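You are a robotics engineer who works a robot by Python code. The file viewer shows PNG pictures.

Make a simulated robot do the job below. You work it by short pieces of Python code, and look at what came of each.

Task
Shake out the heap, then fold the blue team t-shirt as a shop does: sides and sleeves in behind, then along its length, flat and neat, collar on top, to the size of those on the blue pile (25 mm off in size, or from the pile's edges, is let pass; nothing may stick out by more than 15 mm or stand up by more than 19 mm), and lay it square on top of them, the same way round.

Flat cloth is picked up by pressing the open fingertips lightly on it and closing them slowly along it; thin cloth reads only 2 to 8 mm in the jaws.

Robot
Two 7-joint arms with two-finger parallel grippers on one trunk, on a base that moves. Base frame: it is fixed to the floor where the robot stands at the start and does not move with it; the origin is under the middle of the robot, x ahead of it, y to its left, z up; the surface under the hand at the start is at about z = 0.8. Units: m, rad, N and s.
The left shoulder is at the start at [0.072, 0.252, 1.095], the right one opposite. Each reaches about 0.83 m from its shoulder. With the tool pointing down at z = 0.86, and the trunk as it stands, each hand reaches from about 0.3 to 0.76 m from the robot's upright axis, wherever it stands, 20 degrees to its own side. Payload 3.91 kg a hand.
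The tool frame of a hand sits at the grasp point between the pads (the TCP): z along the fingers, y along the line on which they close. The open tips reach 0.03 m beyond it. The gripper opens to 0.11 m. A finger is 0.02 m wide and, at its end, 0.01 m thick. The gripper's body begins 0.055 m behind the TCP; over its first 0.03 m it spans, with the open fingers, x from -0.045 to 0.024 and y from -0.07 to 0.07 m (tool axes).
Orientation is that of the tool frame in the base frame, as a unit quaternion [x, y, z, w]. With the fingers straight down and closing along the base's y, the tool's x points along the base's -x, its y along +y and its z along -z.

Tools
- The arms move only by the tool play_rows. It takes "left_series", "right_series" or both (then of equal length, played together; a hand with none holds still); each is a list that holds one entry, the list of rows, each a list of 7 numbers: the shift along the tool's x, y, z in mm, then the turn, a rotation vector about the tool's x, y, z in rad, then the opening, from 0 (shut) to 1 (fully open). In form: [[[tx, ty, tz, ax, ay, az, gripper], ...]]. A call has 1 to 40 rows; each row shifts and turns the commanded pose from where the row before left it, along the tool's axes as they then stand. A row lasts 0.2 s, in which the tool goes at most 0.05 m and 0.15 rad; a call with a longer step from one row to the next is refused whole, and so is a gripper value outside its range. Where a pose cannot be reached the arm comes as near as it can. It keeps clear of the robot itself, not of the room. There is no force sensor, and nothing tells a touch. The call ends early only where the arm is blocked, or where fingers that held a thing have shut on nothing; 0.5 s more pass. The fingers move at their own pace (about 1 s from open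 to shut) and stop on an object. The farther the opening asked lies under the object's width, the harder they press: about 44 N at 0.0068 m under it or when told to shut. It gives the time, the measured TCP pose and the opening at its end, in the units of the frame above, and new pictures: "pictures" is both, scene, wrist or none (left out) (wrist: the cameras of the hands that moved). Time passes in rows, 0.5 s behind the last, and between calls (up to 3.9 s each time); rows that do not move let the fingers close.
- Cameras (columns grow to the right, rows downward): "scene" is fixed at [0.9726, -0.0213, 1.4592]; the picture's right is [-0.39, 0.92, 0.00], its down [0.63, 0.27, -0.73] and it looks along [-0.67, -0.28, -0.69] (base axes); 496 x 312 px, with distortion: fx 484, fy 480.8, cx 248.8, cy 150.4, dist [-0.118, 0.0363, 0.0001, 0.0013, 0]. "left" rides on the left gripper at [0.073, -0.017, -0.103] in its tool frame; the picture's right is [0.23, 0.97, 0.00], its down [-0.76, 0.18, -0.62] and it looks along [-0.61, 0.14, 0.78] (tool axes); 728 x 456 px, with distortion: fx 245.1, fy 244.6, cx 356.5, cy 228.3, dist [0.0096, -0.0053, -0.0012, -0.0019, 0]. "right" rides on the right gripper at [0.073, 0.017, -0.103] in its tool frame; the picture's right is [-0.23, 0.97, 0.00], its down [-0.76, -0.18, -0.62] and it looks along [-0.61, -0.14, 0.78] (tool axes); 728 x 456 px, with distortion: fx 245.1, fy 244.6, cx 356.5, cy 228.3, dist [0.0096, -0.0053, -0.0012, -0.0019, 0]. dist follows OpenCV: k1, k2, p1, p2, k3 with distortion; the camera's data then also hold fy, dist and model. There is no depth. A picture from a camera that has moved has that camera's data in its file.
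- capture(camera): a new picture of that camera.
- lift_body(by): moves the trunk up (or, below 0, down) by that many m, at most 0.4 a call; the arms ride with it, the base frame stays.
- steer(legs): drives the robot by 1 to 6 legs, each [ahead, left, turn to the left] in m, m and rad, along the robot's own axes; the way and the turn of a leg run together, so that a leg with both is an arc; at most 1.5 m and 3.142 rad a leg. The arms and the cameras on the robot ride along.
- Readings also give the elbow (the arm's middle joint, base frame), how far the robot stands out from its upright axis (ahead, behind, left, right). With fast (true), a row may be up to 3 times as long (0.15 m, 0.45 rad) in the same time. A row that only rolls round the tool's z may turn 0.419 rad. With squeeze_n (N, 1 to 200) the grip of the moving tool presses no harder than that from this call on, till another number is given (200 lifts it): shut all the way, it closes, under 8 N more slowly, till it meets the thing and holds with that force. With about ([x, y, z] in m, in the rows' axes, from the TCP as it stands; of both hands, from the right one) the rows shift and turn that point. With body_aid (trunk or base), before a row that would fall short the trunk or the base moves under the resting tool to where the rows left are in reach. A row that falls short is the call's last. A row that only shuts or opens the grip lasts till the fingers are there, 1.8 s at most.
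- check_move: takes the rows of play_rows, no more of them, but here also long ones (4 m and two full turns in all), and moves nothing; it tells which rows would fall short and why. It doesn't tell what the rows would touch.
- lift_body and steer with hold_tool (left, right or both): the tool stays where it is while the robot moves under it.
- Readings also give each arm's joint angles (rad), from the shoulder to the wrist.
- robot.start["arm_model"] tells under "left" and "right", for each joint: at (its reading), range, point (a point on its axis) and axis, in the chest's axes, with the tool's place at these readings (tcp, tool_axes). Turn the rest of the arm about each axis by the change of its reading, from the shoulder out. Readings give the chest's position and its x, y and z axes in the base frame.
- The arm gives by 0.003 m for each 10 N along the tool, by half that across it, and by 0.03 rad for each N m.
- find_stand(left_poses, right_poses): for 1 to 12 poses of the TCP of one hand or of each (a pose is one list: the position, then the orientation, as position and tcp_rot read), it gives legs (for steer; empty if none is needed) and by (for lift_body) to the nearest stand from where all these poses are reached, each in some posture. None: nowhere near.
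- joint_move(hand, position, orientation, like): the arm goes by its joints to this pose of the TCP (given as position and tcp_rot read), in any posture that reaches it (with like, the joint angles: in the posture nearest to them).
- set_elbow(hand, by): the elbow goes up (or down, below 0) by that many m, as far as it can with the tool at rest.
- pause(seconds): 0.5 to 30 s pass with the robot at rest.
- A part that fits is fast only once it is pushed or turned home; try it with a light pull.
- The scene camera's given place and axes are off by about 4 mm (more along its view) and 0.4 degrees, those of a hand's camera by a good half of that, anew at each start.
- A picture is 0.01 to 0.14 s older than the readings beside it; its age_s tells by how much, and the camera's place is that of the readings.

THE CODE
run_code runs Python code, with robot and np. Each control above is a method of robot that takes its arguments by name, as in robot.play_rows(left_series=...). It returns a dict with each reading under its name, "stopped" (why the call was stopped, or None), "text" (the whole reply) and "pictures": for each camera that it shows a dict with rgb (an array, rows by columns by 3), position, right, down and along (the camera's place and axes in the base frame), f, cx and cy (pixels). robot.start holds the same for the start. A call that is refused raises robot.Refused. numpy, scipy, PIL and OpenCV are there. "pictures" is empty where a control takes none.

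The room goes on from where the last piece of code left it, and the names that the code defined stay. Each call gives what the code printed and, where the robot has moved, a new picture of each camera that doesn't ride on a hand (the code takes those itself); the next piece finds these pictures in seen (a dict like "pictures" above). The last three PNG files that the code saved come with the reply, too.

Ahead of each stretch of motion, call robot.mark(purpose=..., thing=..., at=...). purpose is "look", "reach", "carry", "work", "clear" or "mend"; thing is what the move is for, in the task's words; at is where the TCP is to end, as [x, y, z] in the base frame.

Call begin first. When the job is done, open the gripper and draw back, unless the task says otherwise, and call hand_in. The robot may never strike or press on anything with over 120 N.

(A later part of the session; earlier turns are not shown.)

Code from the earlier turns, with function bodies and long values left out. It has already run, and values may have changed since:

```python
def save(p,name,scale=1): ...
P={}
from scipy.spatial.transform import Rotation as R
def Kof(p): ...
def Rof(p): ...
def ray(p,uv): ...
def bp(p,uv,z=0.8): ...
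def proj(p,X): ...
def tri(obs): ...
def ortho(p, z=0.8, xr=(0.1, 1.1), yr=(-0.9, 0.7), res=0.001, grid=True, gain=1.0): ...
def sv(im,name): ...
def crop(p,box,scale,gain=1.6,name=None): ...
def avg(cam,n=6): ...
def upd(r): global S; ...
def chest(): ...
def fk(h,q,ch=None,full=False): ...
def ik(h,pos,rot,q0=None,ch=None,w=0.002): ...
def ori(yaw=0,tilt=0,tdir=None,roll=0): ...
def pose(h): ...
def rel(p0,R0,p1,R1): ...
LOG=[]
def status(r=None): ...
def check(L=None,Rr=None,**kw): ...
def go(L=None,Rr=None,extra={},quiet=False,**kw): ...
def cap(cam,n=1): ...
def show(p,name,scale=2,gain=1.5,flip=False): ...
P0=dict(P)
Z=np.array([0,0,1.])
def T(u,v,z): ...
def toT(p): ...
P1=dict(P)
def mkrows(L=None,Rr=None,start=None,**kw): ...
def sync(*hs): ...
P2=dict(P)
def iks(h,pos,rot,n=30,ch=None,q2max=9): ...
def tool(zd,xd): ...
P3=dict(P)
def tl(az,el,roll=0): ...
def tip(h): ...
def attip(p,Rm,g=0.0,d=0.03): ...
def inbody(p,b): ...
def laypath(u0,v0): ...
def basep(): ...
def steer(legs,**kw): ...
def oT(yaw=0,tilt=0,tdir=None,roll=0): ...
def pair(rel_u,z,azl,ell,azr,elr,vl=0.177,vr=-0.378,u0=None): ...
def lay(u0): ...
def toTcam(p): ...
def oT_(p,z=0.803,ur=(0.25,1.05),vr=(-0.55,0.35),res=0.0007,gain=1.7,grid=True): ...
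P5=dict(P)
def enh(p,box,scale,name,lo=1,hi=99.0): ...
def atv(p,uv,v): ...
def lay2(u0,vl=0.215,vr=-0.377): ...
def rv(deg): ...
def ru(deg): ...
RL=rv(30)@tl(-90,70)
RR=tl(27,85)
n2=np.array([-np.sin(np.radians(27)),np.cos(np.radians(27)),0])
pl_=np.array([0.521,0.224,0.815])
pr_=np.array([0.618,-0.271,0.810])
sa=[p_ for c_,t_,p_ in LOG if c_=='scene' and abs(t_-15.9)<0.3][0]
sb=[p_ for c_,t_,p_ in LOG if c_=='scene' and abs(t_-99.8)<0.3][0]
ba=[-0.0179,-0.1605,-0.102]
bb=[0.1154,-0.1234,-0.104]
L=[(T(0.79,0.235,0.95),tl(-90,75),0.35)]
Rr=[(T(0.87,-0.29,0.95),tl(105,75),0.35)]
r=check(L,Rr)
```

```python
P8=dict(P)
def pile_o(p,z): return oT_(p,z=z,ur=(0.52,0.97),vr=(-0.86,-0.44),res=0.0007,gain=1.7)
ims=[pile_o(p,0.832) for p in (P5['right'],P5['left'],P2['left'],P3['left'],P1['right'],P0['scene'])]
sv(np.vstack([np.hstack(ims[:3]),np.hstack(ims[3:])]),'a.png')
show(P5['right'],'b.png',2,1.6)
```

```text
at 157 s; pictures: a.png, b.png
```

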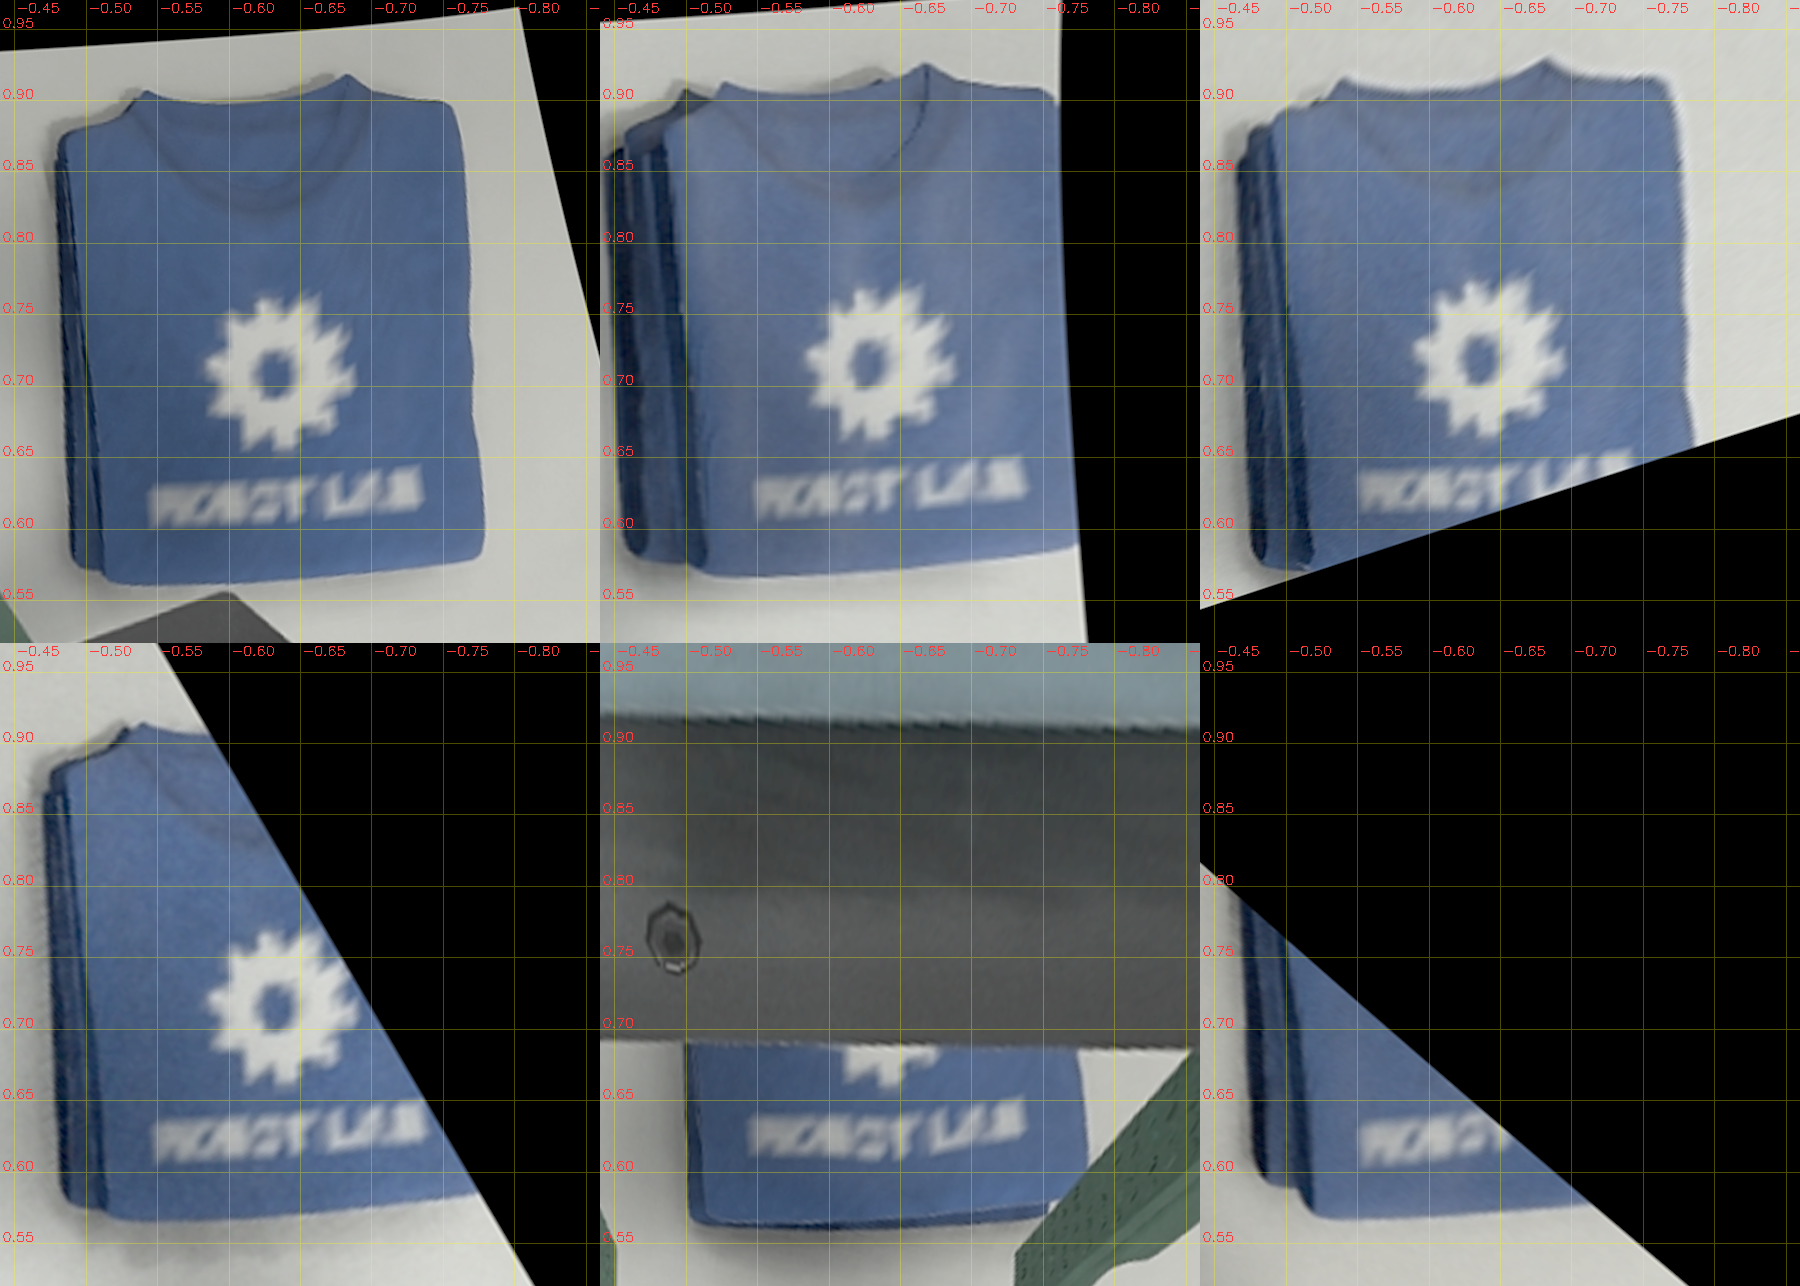

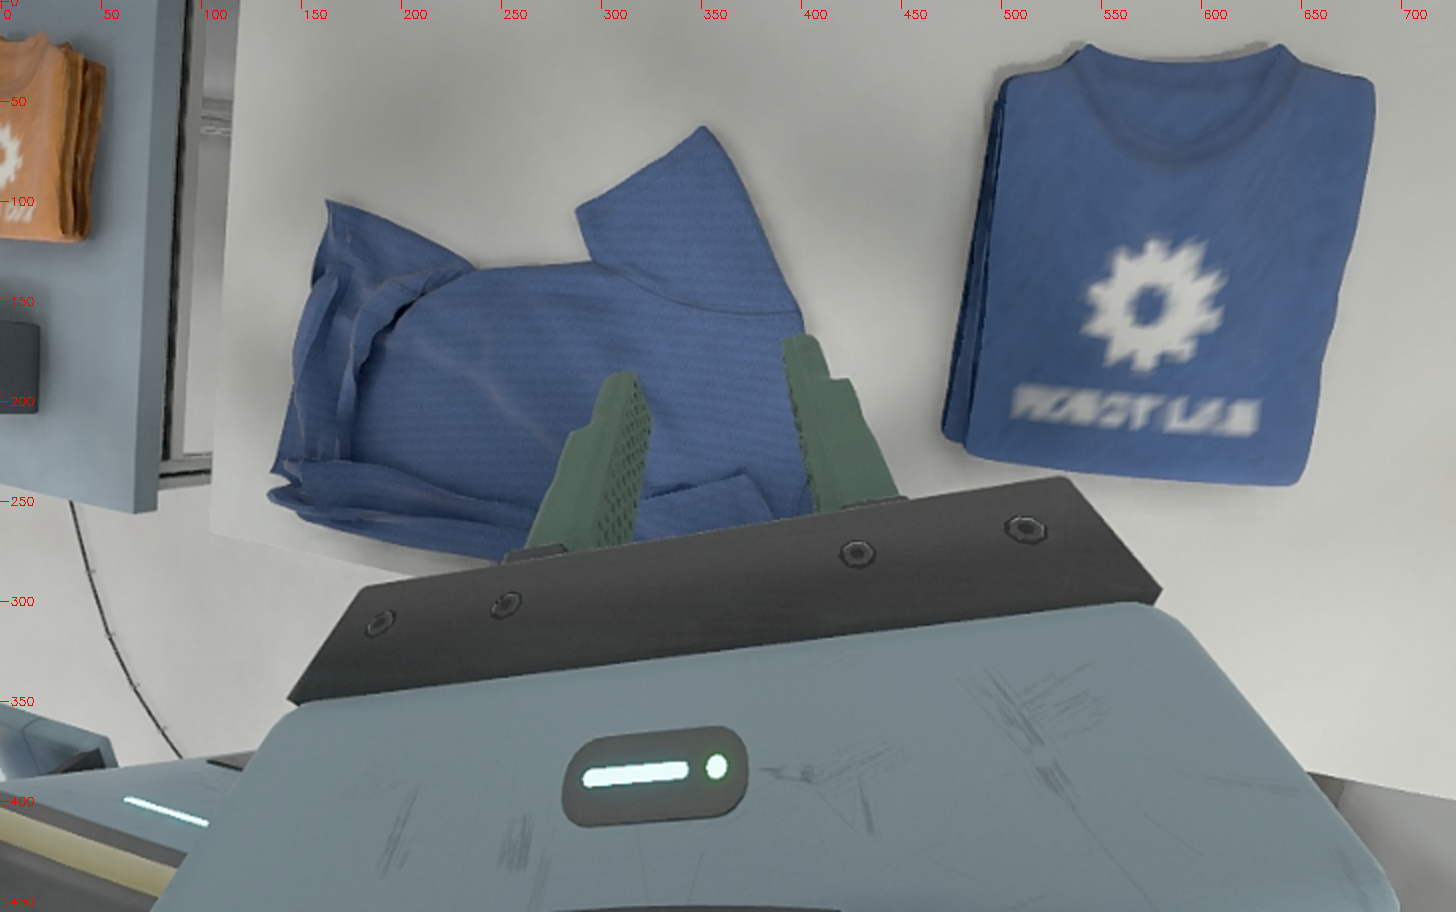

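```python
RLg=tl(-90,80); RRg=tl(115,80)
L=[attip(T(0.789,0.214,0.84),RLg,0.33)]; Rr=[attip(T(0.894,-0.297,0.84),RRg,0.33)]
r=check(L,Rr)
if 'short' not in r['text']:
    go(L,Rr)
    pl=cap('left',4); pr=cap('right',6)
    crop(pl,(260,70,460,240),5.5,1.6,'a.png'); crop(pr,(250,70,450,240),5.5,1.7,'b.png')
    sv(np.hstack([oT_(pl,ur=(0.72,0.86),vr=(0.14,0.28),res=0.00025),oT_(pr,ur=(0.82,0.96),vr=(-0.36,-0.22),res=0.00025)]),'c.png')
```

```text
2 rows: every row is in reach
2 rows
left [0.8057, 0.1425, 0.8693] w 0.0364 q [1.77, 0.81, -1.21, 1.58, -1.66, 1.58, -0.84] elb [0.5789, 0.379, 1.026]  err mm [-0.7 -0.1 -0.2] rot 0.004
right [0.863, -0.3867, 0.8692] w 0.0362 q [1.9, 0.39, -1.18, 0.74, -1.75, 1.66, -1.7] elb [0.5669, -0.452, 1.0451]  err mm [-0.2 -0.5 -0.3] rot 0.007
t 157.9 chest [0.2742, -0.0655, 1.1062] base [0.2211, -0.0576, -0.102]
at 158 s; pictures: scene, a.png, b.png, c.png
```

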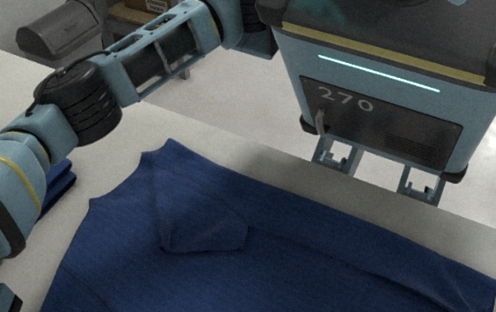

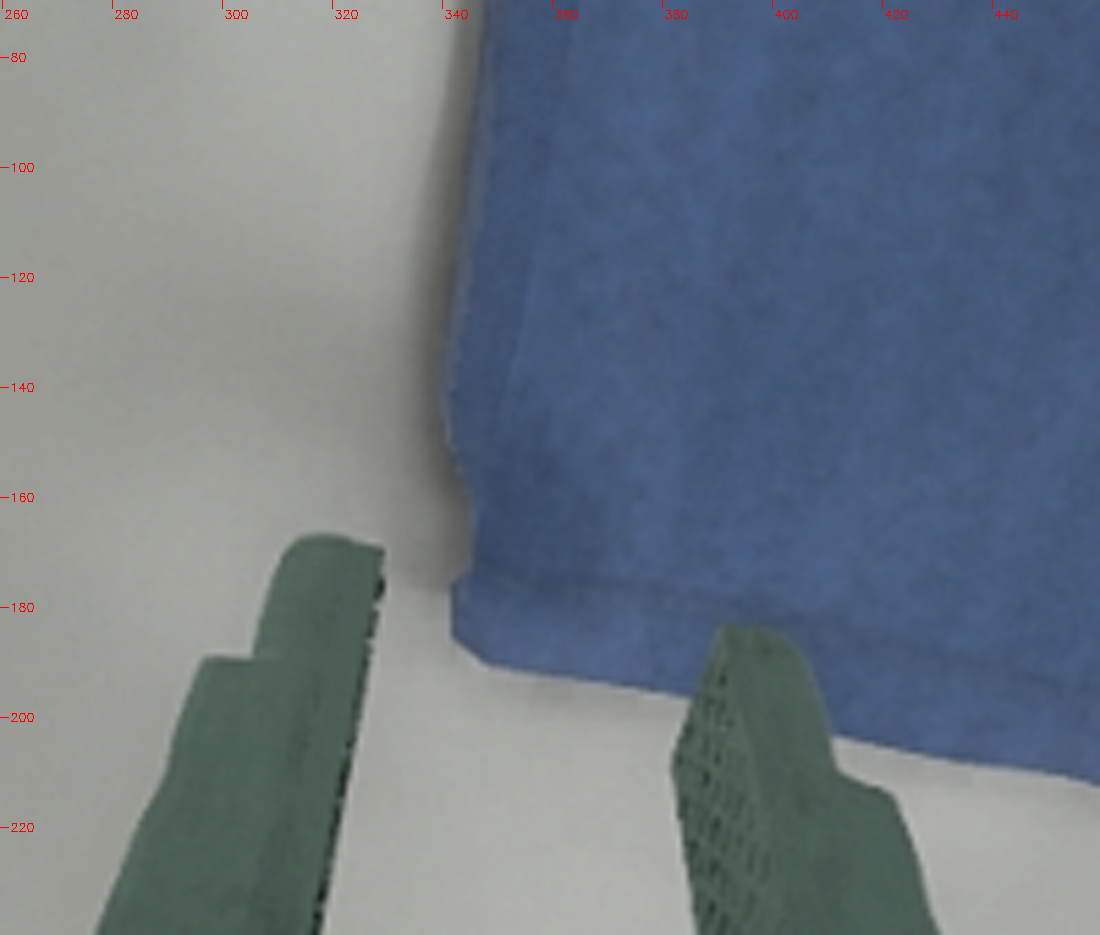

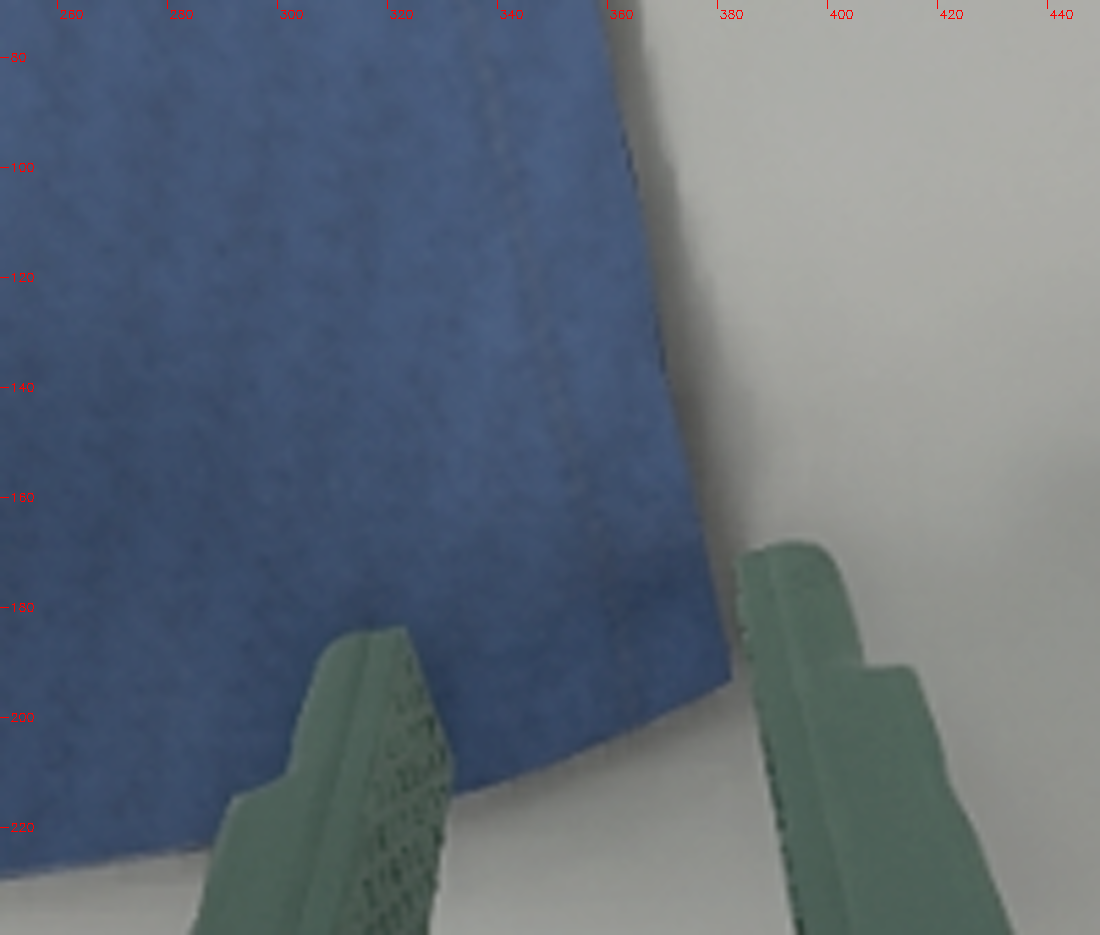

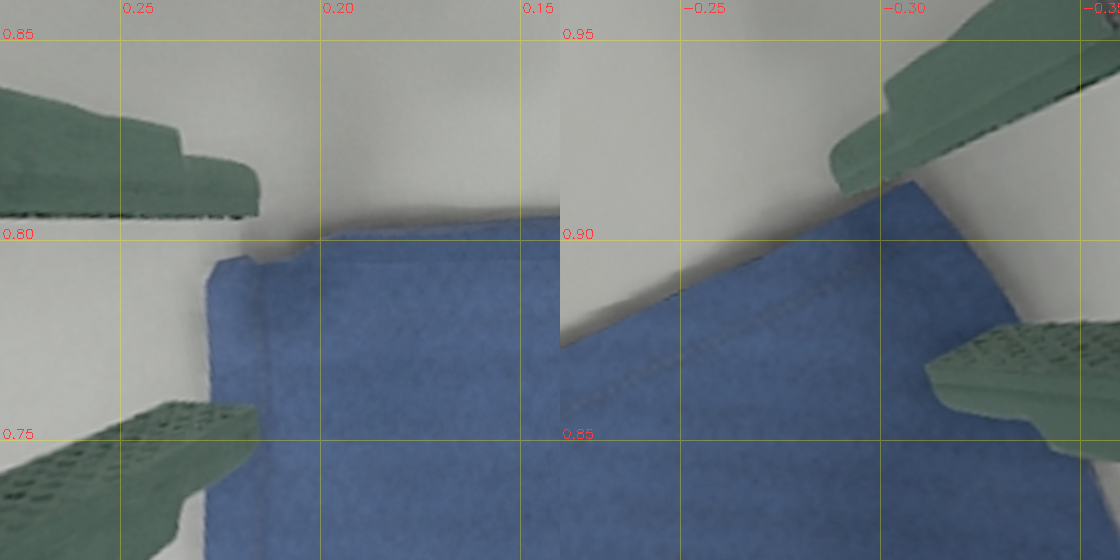

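```python
cl=np.array([0.785,0.209]); cr=np.array([0.895,-0.297])
go([attip(T(*cl,0.812),RLg,0.33),attip(T(*cl,0.803),RLg,0.33)],[attip(T(*cr,0.812),RRg,0.33),attip(T(*cr,0.803),RRg,0.33)],step=0.03)
print(toT(tip('left')),toT(tip('right')))
sv(np.hstack([crop(cap('left',4),(290,120,430,240),5,1.6),crop(cap('right',6),(280,120,420,240),5,1.7)]),'a.png')
```

```text
2 rows
left [0.802, 0.1379, 0.8364] w 0.0364 q [1.71, 0.8, -1.22, 1.58, -1.7, 1.52, -0.84] elb [0.576, 0.377, 1.012]  err mm [ 0.1 -0.1  3.9] rot 0.004
right [0.8637, -0.3864, 0.8335] w 0.0362 q [1.85, 0.37, -1.19, 0.7, -1.76, 1.6, -1.73] elb [0.5669, -0.4449, 1.03]  err mm [-0.4 -0.1  1. ] rot 0.006
t 158.7 chest [0.274, -0.0655, 1.1065] base [0.221, -0.0576, -0.103]
[0.78504183 0.20884841 0.8068702 ] [ 0.89459154 -0.29695049  0.80397955]
at 159 s; pictures: scene, a.png
```

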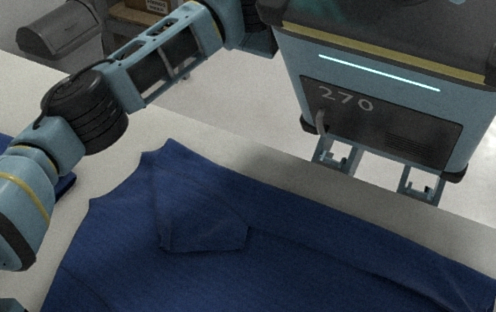

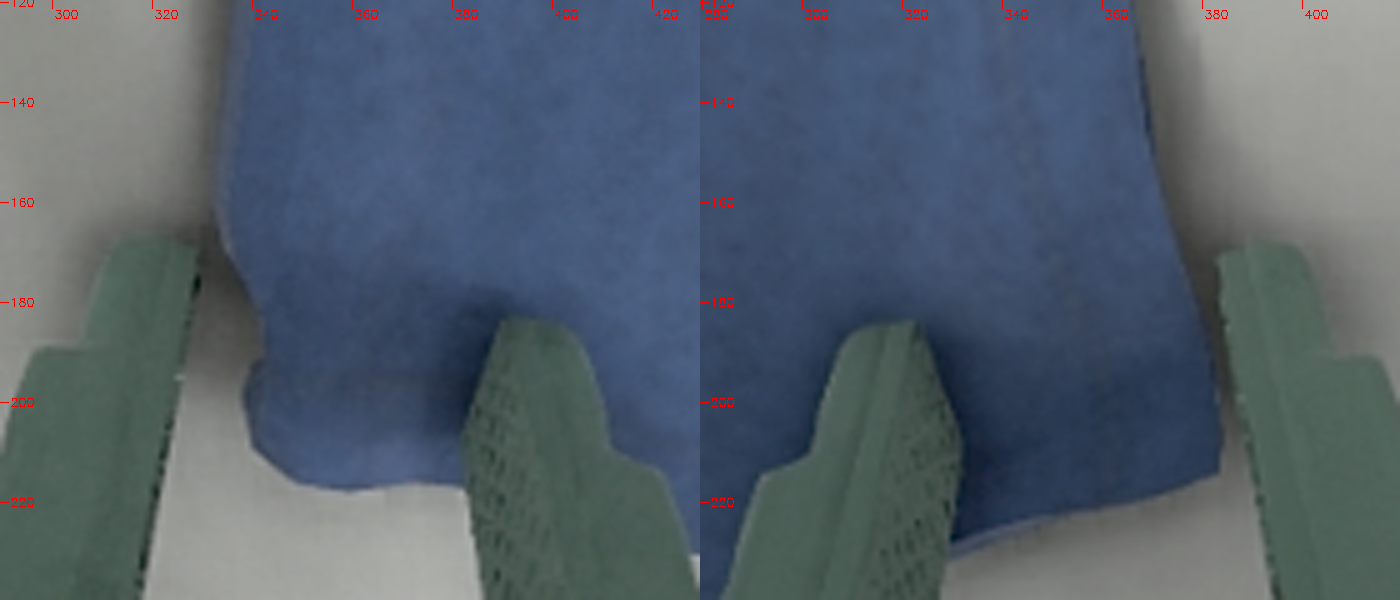

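```python
cl2=cl-np.array([0.016,0]); cr2=cr-0.016*np.array([0.908,0.418])
go([attip(T(*cl2,0.8062),RLg,0.0),(None,None,0.0)],[attip(T(*cr2,0.803),RRg,0.0),(None,None,0.0)],ns=[6,1])
robot.mark(purpose='work',thing='blue team t-shirt (fold the far side and sleeve in)',at=T(0.47,-0.28,0.84).tolist())
go([attip(T(0.76,0.209,0.838),RLg,0.0)],[attip(T(0.868,-0.304,0.862),RRg,0.0)],step=0.025)
sv(np.hstack([crop(cap('left',4),(270,80,470,250),4,1.6),crop(cap('right',6),(240,80,440,250),4,1.7)]),'a.png')
```

```text
7 rows
left [0.7855, 0.1394, 0.8369] w 0.0031 q [1.7, 0.84, -1.22, 1.66, -1.7, 1.51, -0.8] elb [0.5679, 0.388, 1.011]  err mm [-0.5 -0.1  1.2] rot 0.005
right [0.8485, -0.3913, 0.8341] w 0.0031 q [1.82, 0.46, -1.19, 0.86, -1.75, 1.61, -1.66] elb [0.5541, -0.4699, 1.0229]  err mm [-0.5  0.3  1.6] rot 0.007
t 160.3 chest [0.2741, -0.0654, 1.1063] base [0.2211, -0.0576, -0.102]
3 rows
left [0.7759, 0.1403, 0.8681] w 0.0031 q [1.73, 0.87, -1.19, 1.72, -1.66, 1.57, -0.76] elb [0.566, 0.3951, 1.023]  err mm [-1.1 -0.1  0.6] rot 0.004
right [0.8361, -0.3911, 0.8923] w 0.0031 q [1.88, 0.52, -1.17, 1.0, -1.72, 1.71, -1.57] elb [0.547, -0.49, 1.0441]  err mm [-0.5 -0.4  0.8] rot 0.006
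t 161.4 chest [0.2744, -0.0655, 1.1063] base [0.221, -0.0576, -0.102]
at 162 s; pictures: scene, a.png
```

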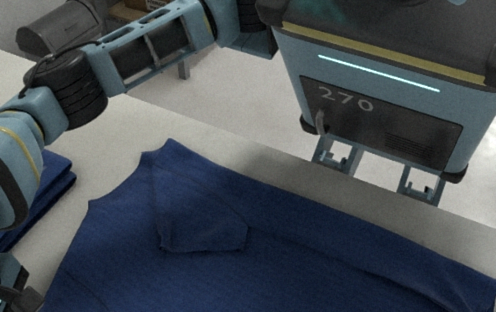

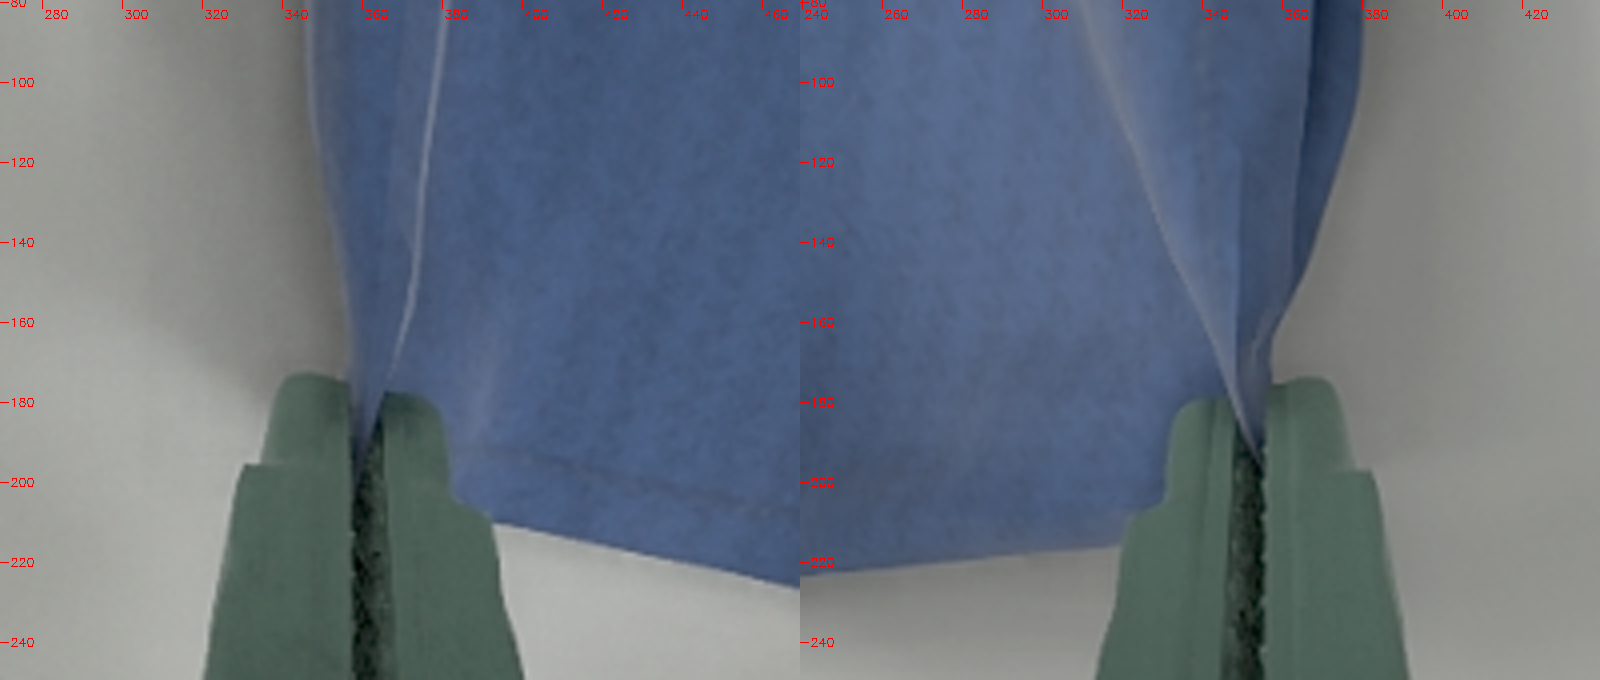

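```python
L=[attip(T(0.73,0.21,0.857),RLg),attip(T(0.70,0.211,0.859),rv(-5)@RLg),attip(T(0.668,0.212,0.843),rv(-15)@RLg),attip(T(0.650,0.213,0.822),rv(-22)@RLg)]
Rr=[attip(T(0.78,-0.30,0.935),tl(105,75)),attip(T(0.67,-0.295,0.95),tl(88,72)),attip(T(0.565,-0.29,0.90),tl(70,75)),attip(T(0.497,-0.288,0.83),tl(62,80))]
r=check(L,Rr)
if 'short' not in r['text']:
    go(L,Rr,step=0.035)
    sv(oT_(cap('scene',5),z=0.806,ur=(0.25,0.9)),'a.png'); sv(oT_(cap('left',3),ur=(0.35,0.85),vr=(-0.1,0.35),res=0.0005,z=0.806),'b.png'); show(cap('right',4),'c.png')
```

```text
12 rows: right hand would fall short: row 10, 11, 12 (row 10: joint 4 at its end (1 is at the shoulder); short by 0.032 m and 0.052 rad; the last pose is in reach with the trunk moved by 0.1 m; with body_aid the robot looks for a place from which the rows are in reach)
at 162 s; pictures: scene
```

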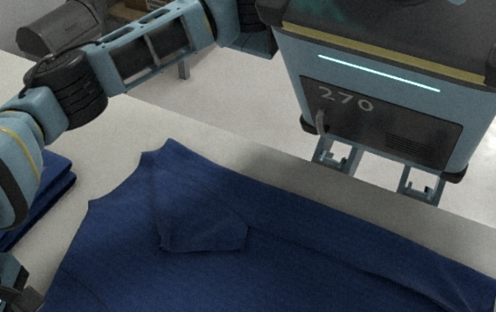

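```python
go(L[:2],Rr[:2],step=0.035,quiet=True)
r=steer([[-0.125,0.0,0.0]],hold_tool='both')
r=check(L[2:],Rr[2:])
if 'short' not in r['text']:
    go(L[2:],Rr[2:],step=0.035)
    sv(oT_(cap('scene',5),z=0.806,ur=(0.25,0.9)),'a.png'); sv(oT_(cap('left',3),ur=(0.35,0.85),vr=(-0.1,0.35),res=0.0005,z=0.806),'b.png'); show(cap('right',4),'c.png')
```

```text
left [0.7164, 0.1479, 0.8886] w 0.0031 q [1.81, 0.76, -1.19, 1.5, -1.71, 1.55, -0.88] elb [0.468, 0.378, 1.0331]  err mm [0. 0. 0.] rot 0.000
right [0.6386, -0.3676, 0.978] w 0.0031 q [1.84, 0.78, -0.98, 1.52, -1.54, 1.76, -0.83] elb [0.3689, -0.547, 1.0481]  err mm [0. 0. 0.] rot 0.000
t 167.0 chest [0.1523, -0.0529, 1.1056] base [0.1017, -0.0463, -0.099]
base in table frame [ 0.106 -0.036  0.   ] -0.003 stands out [0.65, 0.3, 0.54, 0.55]
6 rows: every row is in reach
7 rows
left [0.6565, 0.1566, 0.8491] w 0.003 q [1.61, 1.01, -1.2, 1.98, -2.02, 1.25, -0.65] elb [0.404, 0.443, 1.013]  err mm [-0.4  0.6 -0.3] rot 0.005
right [0.4634, -0.3394, 0.8593] w 0.003 q [1.48, 1.13, -1.05, 2.32, -1.79, 1.53, 0.01] elb [0.2559, -0.608, 1.012]  err mm [-0.8 -0.7 -0.2] rot 0.006
t 168.9 chest [0.152, -0.0529, 1.1057] base [0.1016, -0.0463, -0.099]
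at 169 s; pictures: scene, a.png, b.png, c.png
```

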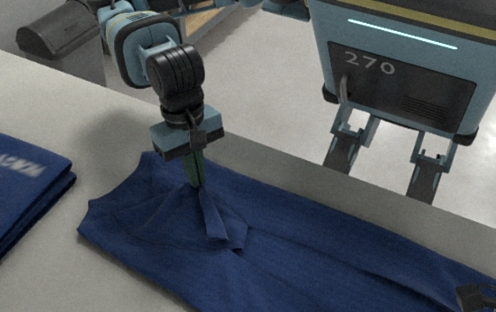

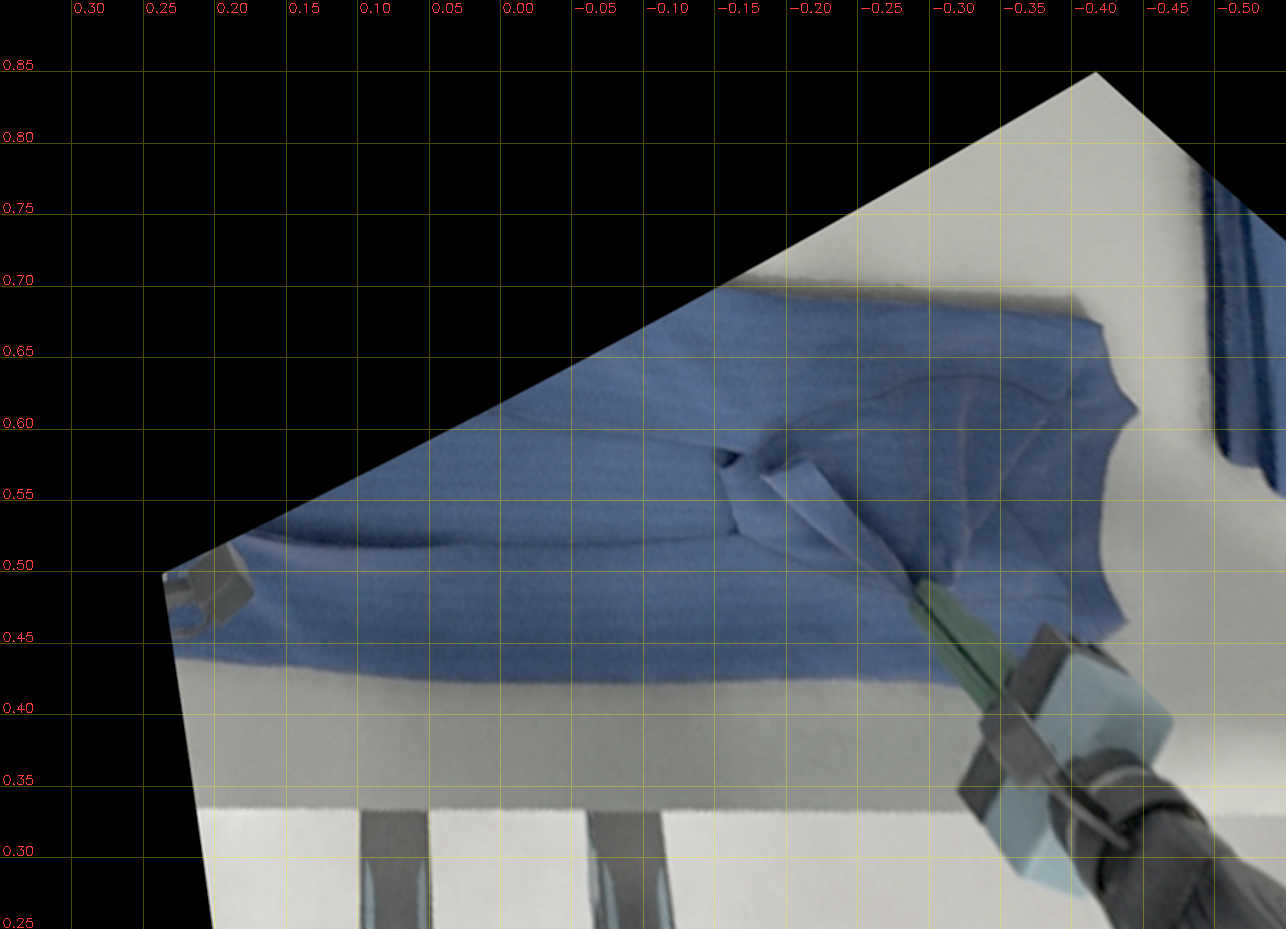

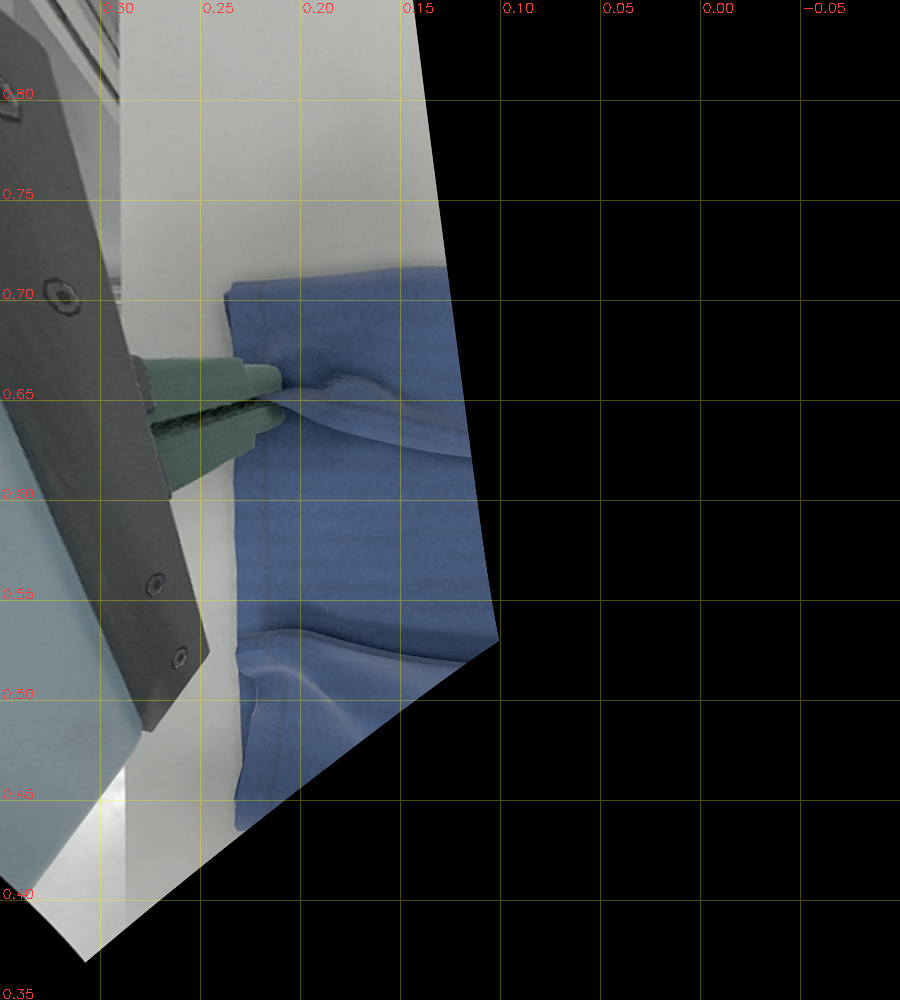

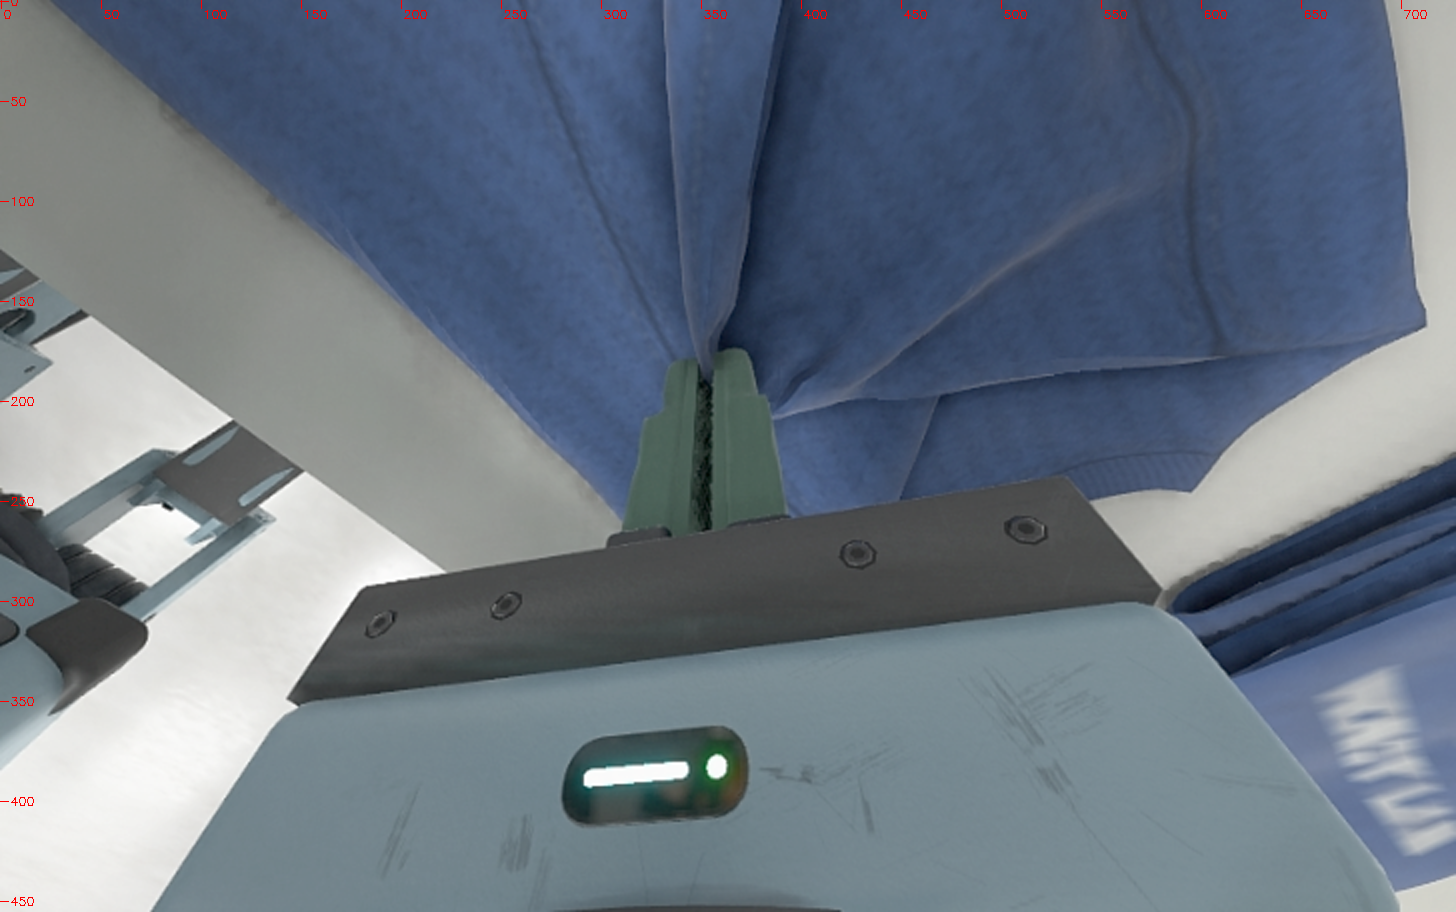

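```python
RL=rv(-30)@RLg; RR=R.from_rotvec(T(np.cos(np.radians(60)),np.sin(np.radians(60)),0)*np.radians(-15)).as_matrix()@tl(62,80)
print(toT(RR[:,2]))
pl_=T(0.634,0.215,0.817); pr_=T(0.482,-0.293,0.820)
L=[attip(pl_,RL),attip(pl_+0.003*Z,RL,0.2),attip(pl_-0.06*RL[:,2],RL,0.25)]
Rr=[attip(pr_,RR),attip(pr_+0.002*Z,RR,0.22),attip(pr_-0.06*RR[:,2],RR,0.22)]
r=check(L,Rr)
if 'short' not in r['text']:
    go(L[:1],Rr[:1],ns=[3],quiet=True)
    robot.mark(purpose='clear',thing='blue team t-shirt (let go of the far side)',at=Rr[-1][0].tolist())
    go(L[1:],Rr[1:],ns=[3,2])
    sv(oT_(cap('scene',5),z=0.806,ur=(0.25,0.9)),'a.png'); sv(oT_(cap('left',3),ur=(0.35,0.85),vr=(-0.1,0.35),res=0.0005,z=0.806),'b.png'); show(cap('right',4),'c.png')
```

```text
[ 0.30244033  0.02577549 -0.95281975]
6 rows: right hand would fall short: row 5, 6 (row 5: joint 4 at its end (1 is at the shoulder); short by 0.027 m and 0.0 rad; the last pose is in reach with the trunk moved by 0.1 m; with body_aid the robot looks for a place from which the rows are in reach)
at 169 s; pictures: scene
```

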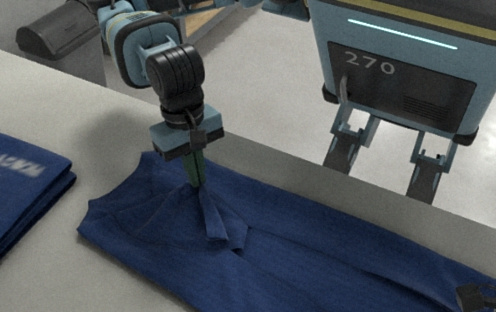

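```python
import inspect
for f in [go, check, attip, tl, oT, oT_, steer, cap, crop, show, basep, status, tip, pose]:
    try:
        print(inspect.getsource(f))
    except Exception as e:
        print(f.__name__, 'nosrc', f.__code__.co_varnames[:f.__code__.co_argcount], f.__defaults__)
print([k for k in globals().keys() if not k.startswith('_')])
for c in ['scene','left','right']:
    cap(c,4)
show(P['scene'],'s.png',2,1.0)
show(P['left'],'l.png',1.5,1.0)
show(P['right'],'r.png',1.5,1.0)
print(basep())
```

```text
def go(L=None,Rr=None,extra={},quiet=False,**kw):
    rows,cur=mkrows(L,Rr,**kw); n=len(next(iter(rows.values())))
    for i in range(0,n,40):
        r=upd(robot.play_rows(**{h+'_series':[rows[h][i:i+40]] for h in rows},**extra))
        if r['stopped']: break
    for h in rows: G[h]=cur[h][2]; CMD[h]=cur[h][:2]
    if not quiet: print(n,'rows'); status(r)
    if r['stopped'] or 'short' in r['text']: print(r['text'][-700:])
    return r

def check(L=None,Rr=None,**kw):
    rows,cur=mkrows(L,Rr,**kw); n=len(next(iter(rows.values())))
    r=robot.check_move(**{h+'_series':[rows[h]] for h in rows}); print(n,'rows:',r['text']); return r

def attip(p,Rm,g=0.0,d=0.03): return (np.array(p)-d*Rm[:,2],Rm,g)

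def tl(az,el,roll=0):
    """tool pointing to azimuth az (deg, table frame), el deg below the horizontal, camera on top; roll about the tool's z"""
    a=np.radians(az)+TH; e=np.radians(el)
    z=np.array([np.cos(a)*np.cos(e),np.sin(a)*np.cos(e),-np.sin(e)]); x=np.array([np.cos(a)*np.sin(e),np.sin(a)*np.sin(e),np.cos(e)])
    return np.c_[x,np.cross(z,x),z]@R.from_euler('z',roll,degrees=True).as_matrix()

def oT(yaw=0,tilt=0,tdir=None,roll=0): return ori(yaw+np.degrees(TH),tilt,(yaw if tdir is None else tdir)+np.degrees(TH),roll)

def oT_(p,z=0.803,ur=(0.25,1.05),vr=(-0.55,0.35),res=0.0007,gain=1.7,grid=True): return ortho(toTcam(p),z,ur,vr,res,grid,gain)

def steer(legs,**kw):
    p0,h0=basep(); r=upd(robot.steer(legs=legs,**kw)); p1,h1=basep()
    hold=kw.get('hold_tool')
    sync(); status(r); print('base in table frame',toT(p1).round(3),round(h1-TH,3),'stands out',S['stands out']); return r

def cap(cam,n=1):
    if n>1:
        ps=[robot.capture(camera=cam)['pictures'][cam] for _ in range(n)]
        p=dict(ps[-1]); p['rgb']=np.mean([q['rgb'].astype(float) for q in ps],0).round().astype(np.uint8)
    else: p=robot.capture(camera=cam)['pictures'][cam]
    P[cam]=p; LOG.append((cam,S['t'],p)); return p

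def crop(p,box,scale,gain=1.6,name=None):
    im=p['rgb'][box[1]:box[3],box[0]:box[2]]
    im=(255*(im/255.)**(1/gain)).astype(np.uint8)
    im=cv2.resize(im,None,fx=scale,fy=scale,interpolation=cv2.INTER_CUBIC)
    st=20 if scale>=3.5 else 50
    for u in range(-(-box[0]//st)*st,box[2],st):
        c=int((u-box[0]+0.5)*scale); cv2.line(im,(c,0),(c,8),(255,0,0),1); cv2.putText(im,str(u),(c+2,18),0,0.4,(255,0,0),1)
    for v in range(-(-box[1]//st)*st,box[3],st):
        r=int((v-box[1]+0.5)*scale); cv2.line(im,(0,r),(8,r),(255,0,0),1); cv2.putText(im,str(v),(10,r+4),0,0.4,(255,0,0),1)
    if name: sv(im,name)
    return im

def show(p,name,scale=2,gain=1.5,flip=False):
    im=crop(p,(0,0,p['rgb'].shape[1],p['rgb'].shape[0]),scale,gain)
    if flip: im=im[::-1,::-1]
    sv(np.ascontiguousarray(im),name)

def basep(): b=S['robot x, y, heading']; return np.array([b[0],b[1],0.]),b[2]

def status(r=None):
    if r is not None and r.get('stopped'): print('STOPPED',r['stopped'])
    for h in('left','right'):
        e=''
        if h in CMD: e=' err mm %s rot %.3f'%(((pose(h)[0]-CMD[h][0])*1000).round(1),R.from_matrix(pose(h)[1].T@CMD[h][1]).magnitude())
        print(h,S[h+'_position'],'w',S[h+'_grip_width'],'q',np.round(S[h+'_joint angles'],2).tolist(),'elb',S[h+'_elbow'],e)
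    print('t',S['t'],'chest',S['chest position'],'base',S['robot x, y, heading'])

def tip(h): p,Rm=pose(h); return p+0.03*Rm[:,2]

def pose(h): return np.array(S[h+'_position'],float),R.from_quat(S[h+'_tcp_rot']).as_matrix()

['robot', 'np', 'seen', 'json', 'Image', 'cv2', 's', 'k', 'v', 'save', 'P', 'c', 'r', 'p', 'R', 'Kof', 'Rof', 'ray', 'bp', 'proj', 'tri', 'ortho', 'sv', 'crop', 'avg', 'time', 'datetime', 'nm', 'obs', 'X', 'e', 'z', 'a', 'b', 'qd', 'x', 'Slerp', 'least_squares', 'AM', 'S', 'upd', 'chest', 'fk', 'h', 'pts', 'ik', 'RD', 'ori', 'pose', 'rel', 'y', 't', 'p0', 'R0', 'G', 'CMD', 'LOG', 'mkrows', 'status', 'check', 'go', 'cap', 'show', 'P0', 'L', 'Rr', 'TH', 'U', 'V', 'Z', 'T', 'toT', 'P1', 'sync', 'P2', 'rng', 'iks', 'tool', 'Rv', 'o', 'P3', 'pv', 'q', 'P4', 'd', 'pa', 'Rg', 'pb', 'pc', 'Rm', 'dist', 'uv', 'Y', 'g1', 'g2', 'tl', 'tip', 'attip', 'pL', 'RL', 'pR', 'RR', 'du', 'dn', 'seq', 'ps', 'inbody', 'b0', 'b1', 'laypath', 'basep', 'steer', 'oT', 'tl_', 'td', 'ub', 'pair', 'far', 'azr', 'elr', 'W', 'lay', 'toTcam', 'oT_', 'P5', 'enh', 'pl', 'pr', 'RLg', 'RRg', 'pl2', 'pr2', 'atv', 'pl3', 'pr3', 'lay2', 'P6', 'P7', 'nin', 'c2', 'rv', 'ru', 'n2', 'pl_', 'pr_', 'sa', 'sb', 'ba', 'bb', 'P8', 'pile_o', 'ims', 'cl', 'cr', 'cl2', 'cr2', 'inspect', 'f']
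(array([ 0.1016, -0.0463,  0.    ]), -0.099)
at 169 s; pictures: s.png, l.png, r.png
```

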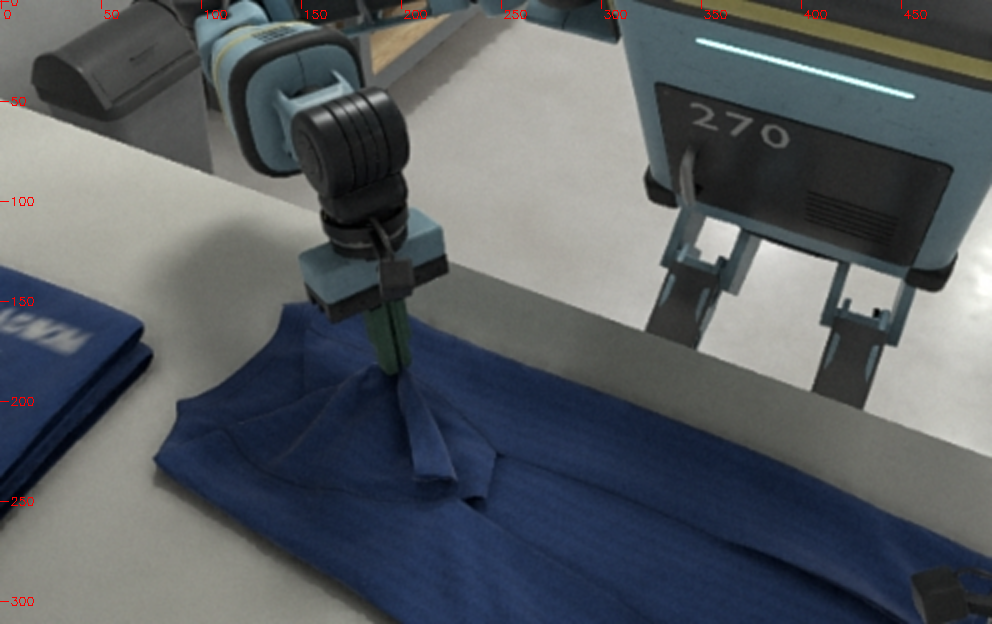

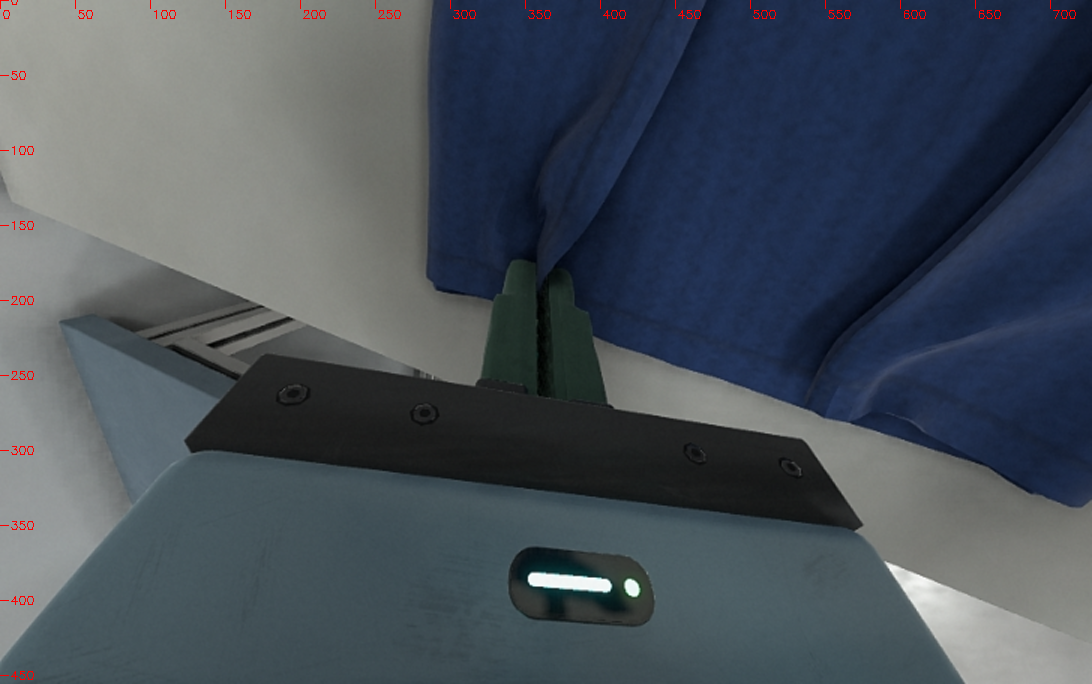

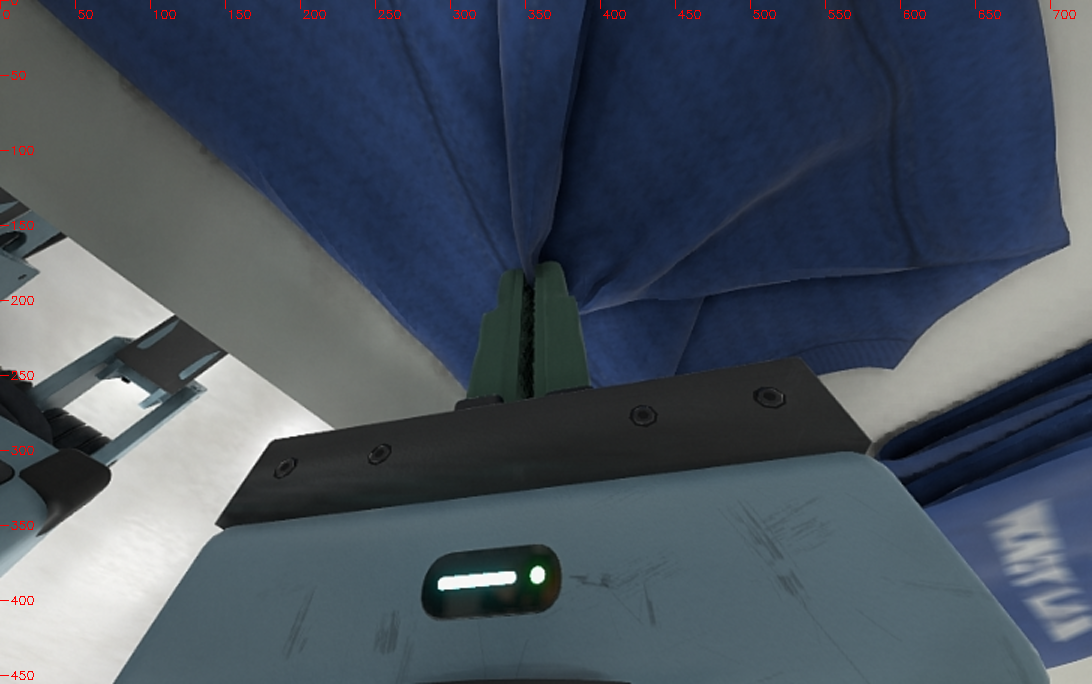

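```python
print([ (toT(w[0]).round(3) if w[0] is not None else None, None if w[1] is None else (toT(w[1][:,2])).round(2), w[2]) for w in L])
print([ (toT(w[0]).round(3) if w[0] is not None else None, None if w[1] is None else (toT(w[1][:,2])).round(2), w[2]) for w in Rr])
status()
print(toT(tip('left')),toT(tip('right')))
sv(oT_(P['scene'],0.805,(0.3,0.9),(-0.6,0.3),0.0008),'o.png')
```

```text
[(array([0.619, 0.22 , 0.843]), array([ 0.49, -0.17, -0.85]), 0.0), (array([0.619, 0.22 , 0.846]), array([ 0.49, -0.17, -0.85]), 0.2), (array([0.59 , 0.231, 0.894]), array([ 0.49, -0.17, -0.85]), 0.25)]
[(array([ 0.473, -0.294,  0.849]), array([ 0.3 ,  0.03, -0.95]), 0.0), (array([ 0.473, -0.294,  0.851]), array([ 0.3 ,  0.03, -0.95]), 0.22), (array([ 0.455, -0.295,  0.906]), array([ 0.3 ,  0.03, -0.95]), 0.22)]
left [0.6565, 0.1566, 0.8491] w 0.003 q [1.61, 1.01, -1.2, 1.98, -2.02, 1.25, -0.65] elb [0.404, 0.443, 1.013]  err mm [-0.4  0.6 -0.3] rot 0.005
right [0.4634, -0.3394, 0.8593] w 0.003 q [1.48, 1.13, -1.05, 2.32, -1.79, 1.53, 0.01] elb [0.2559, -0.608, 1.012]  err mm [-0.8 -0.7 -0.2] rot 0.006
t 168.9 chest [0.152, -0.0529, 1.1057] base [0.1016, -0.0463, -0.099]
[0.64959316 0.21352206 0.82174532] [ 0.49621729 -0.28876737  0.8297617 ]
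at 169 s; pictures: o.png
```

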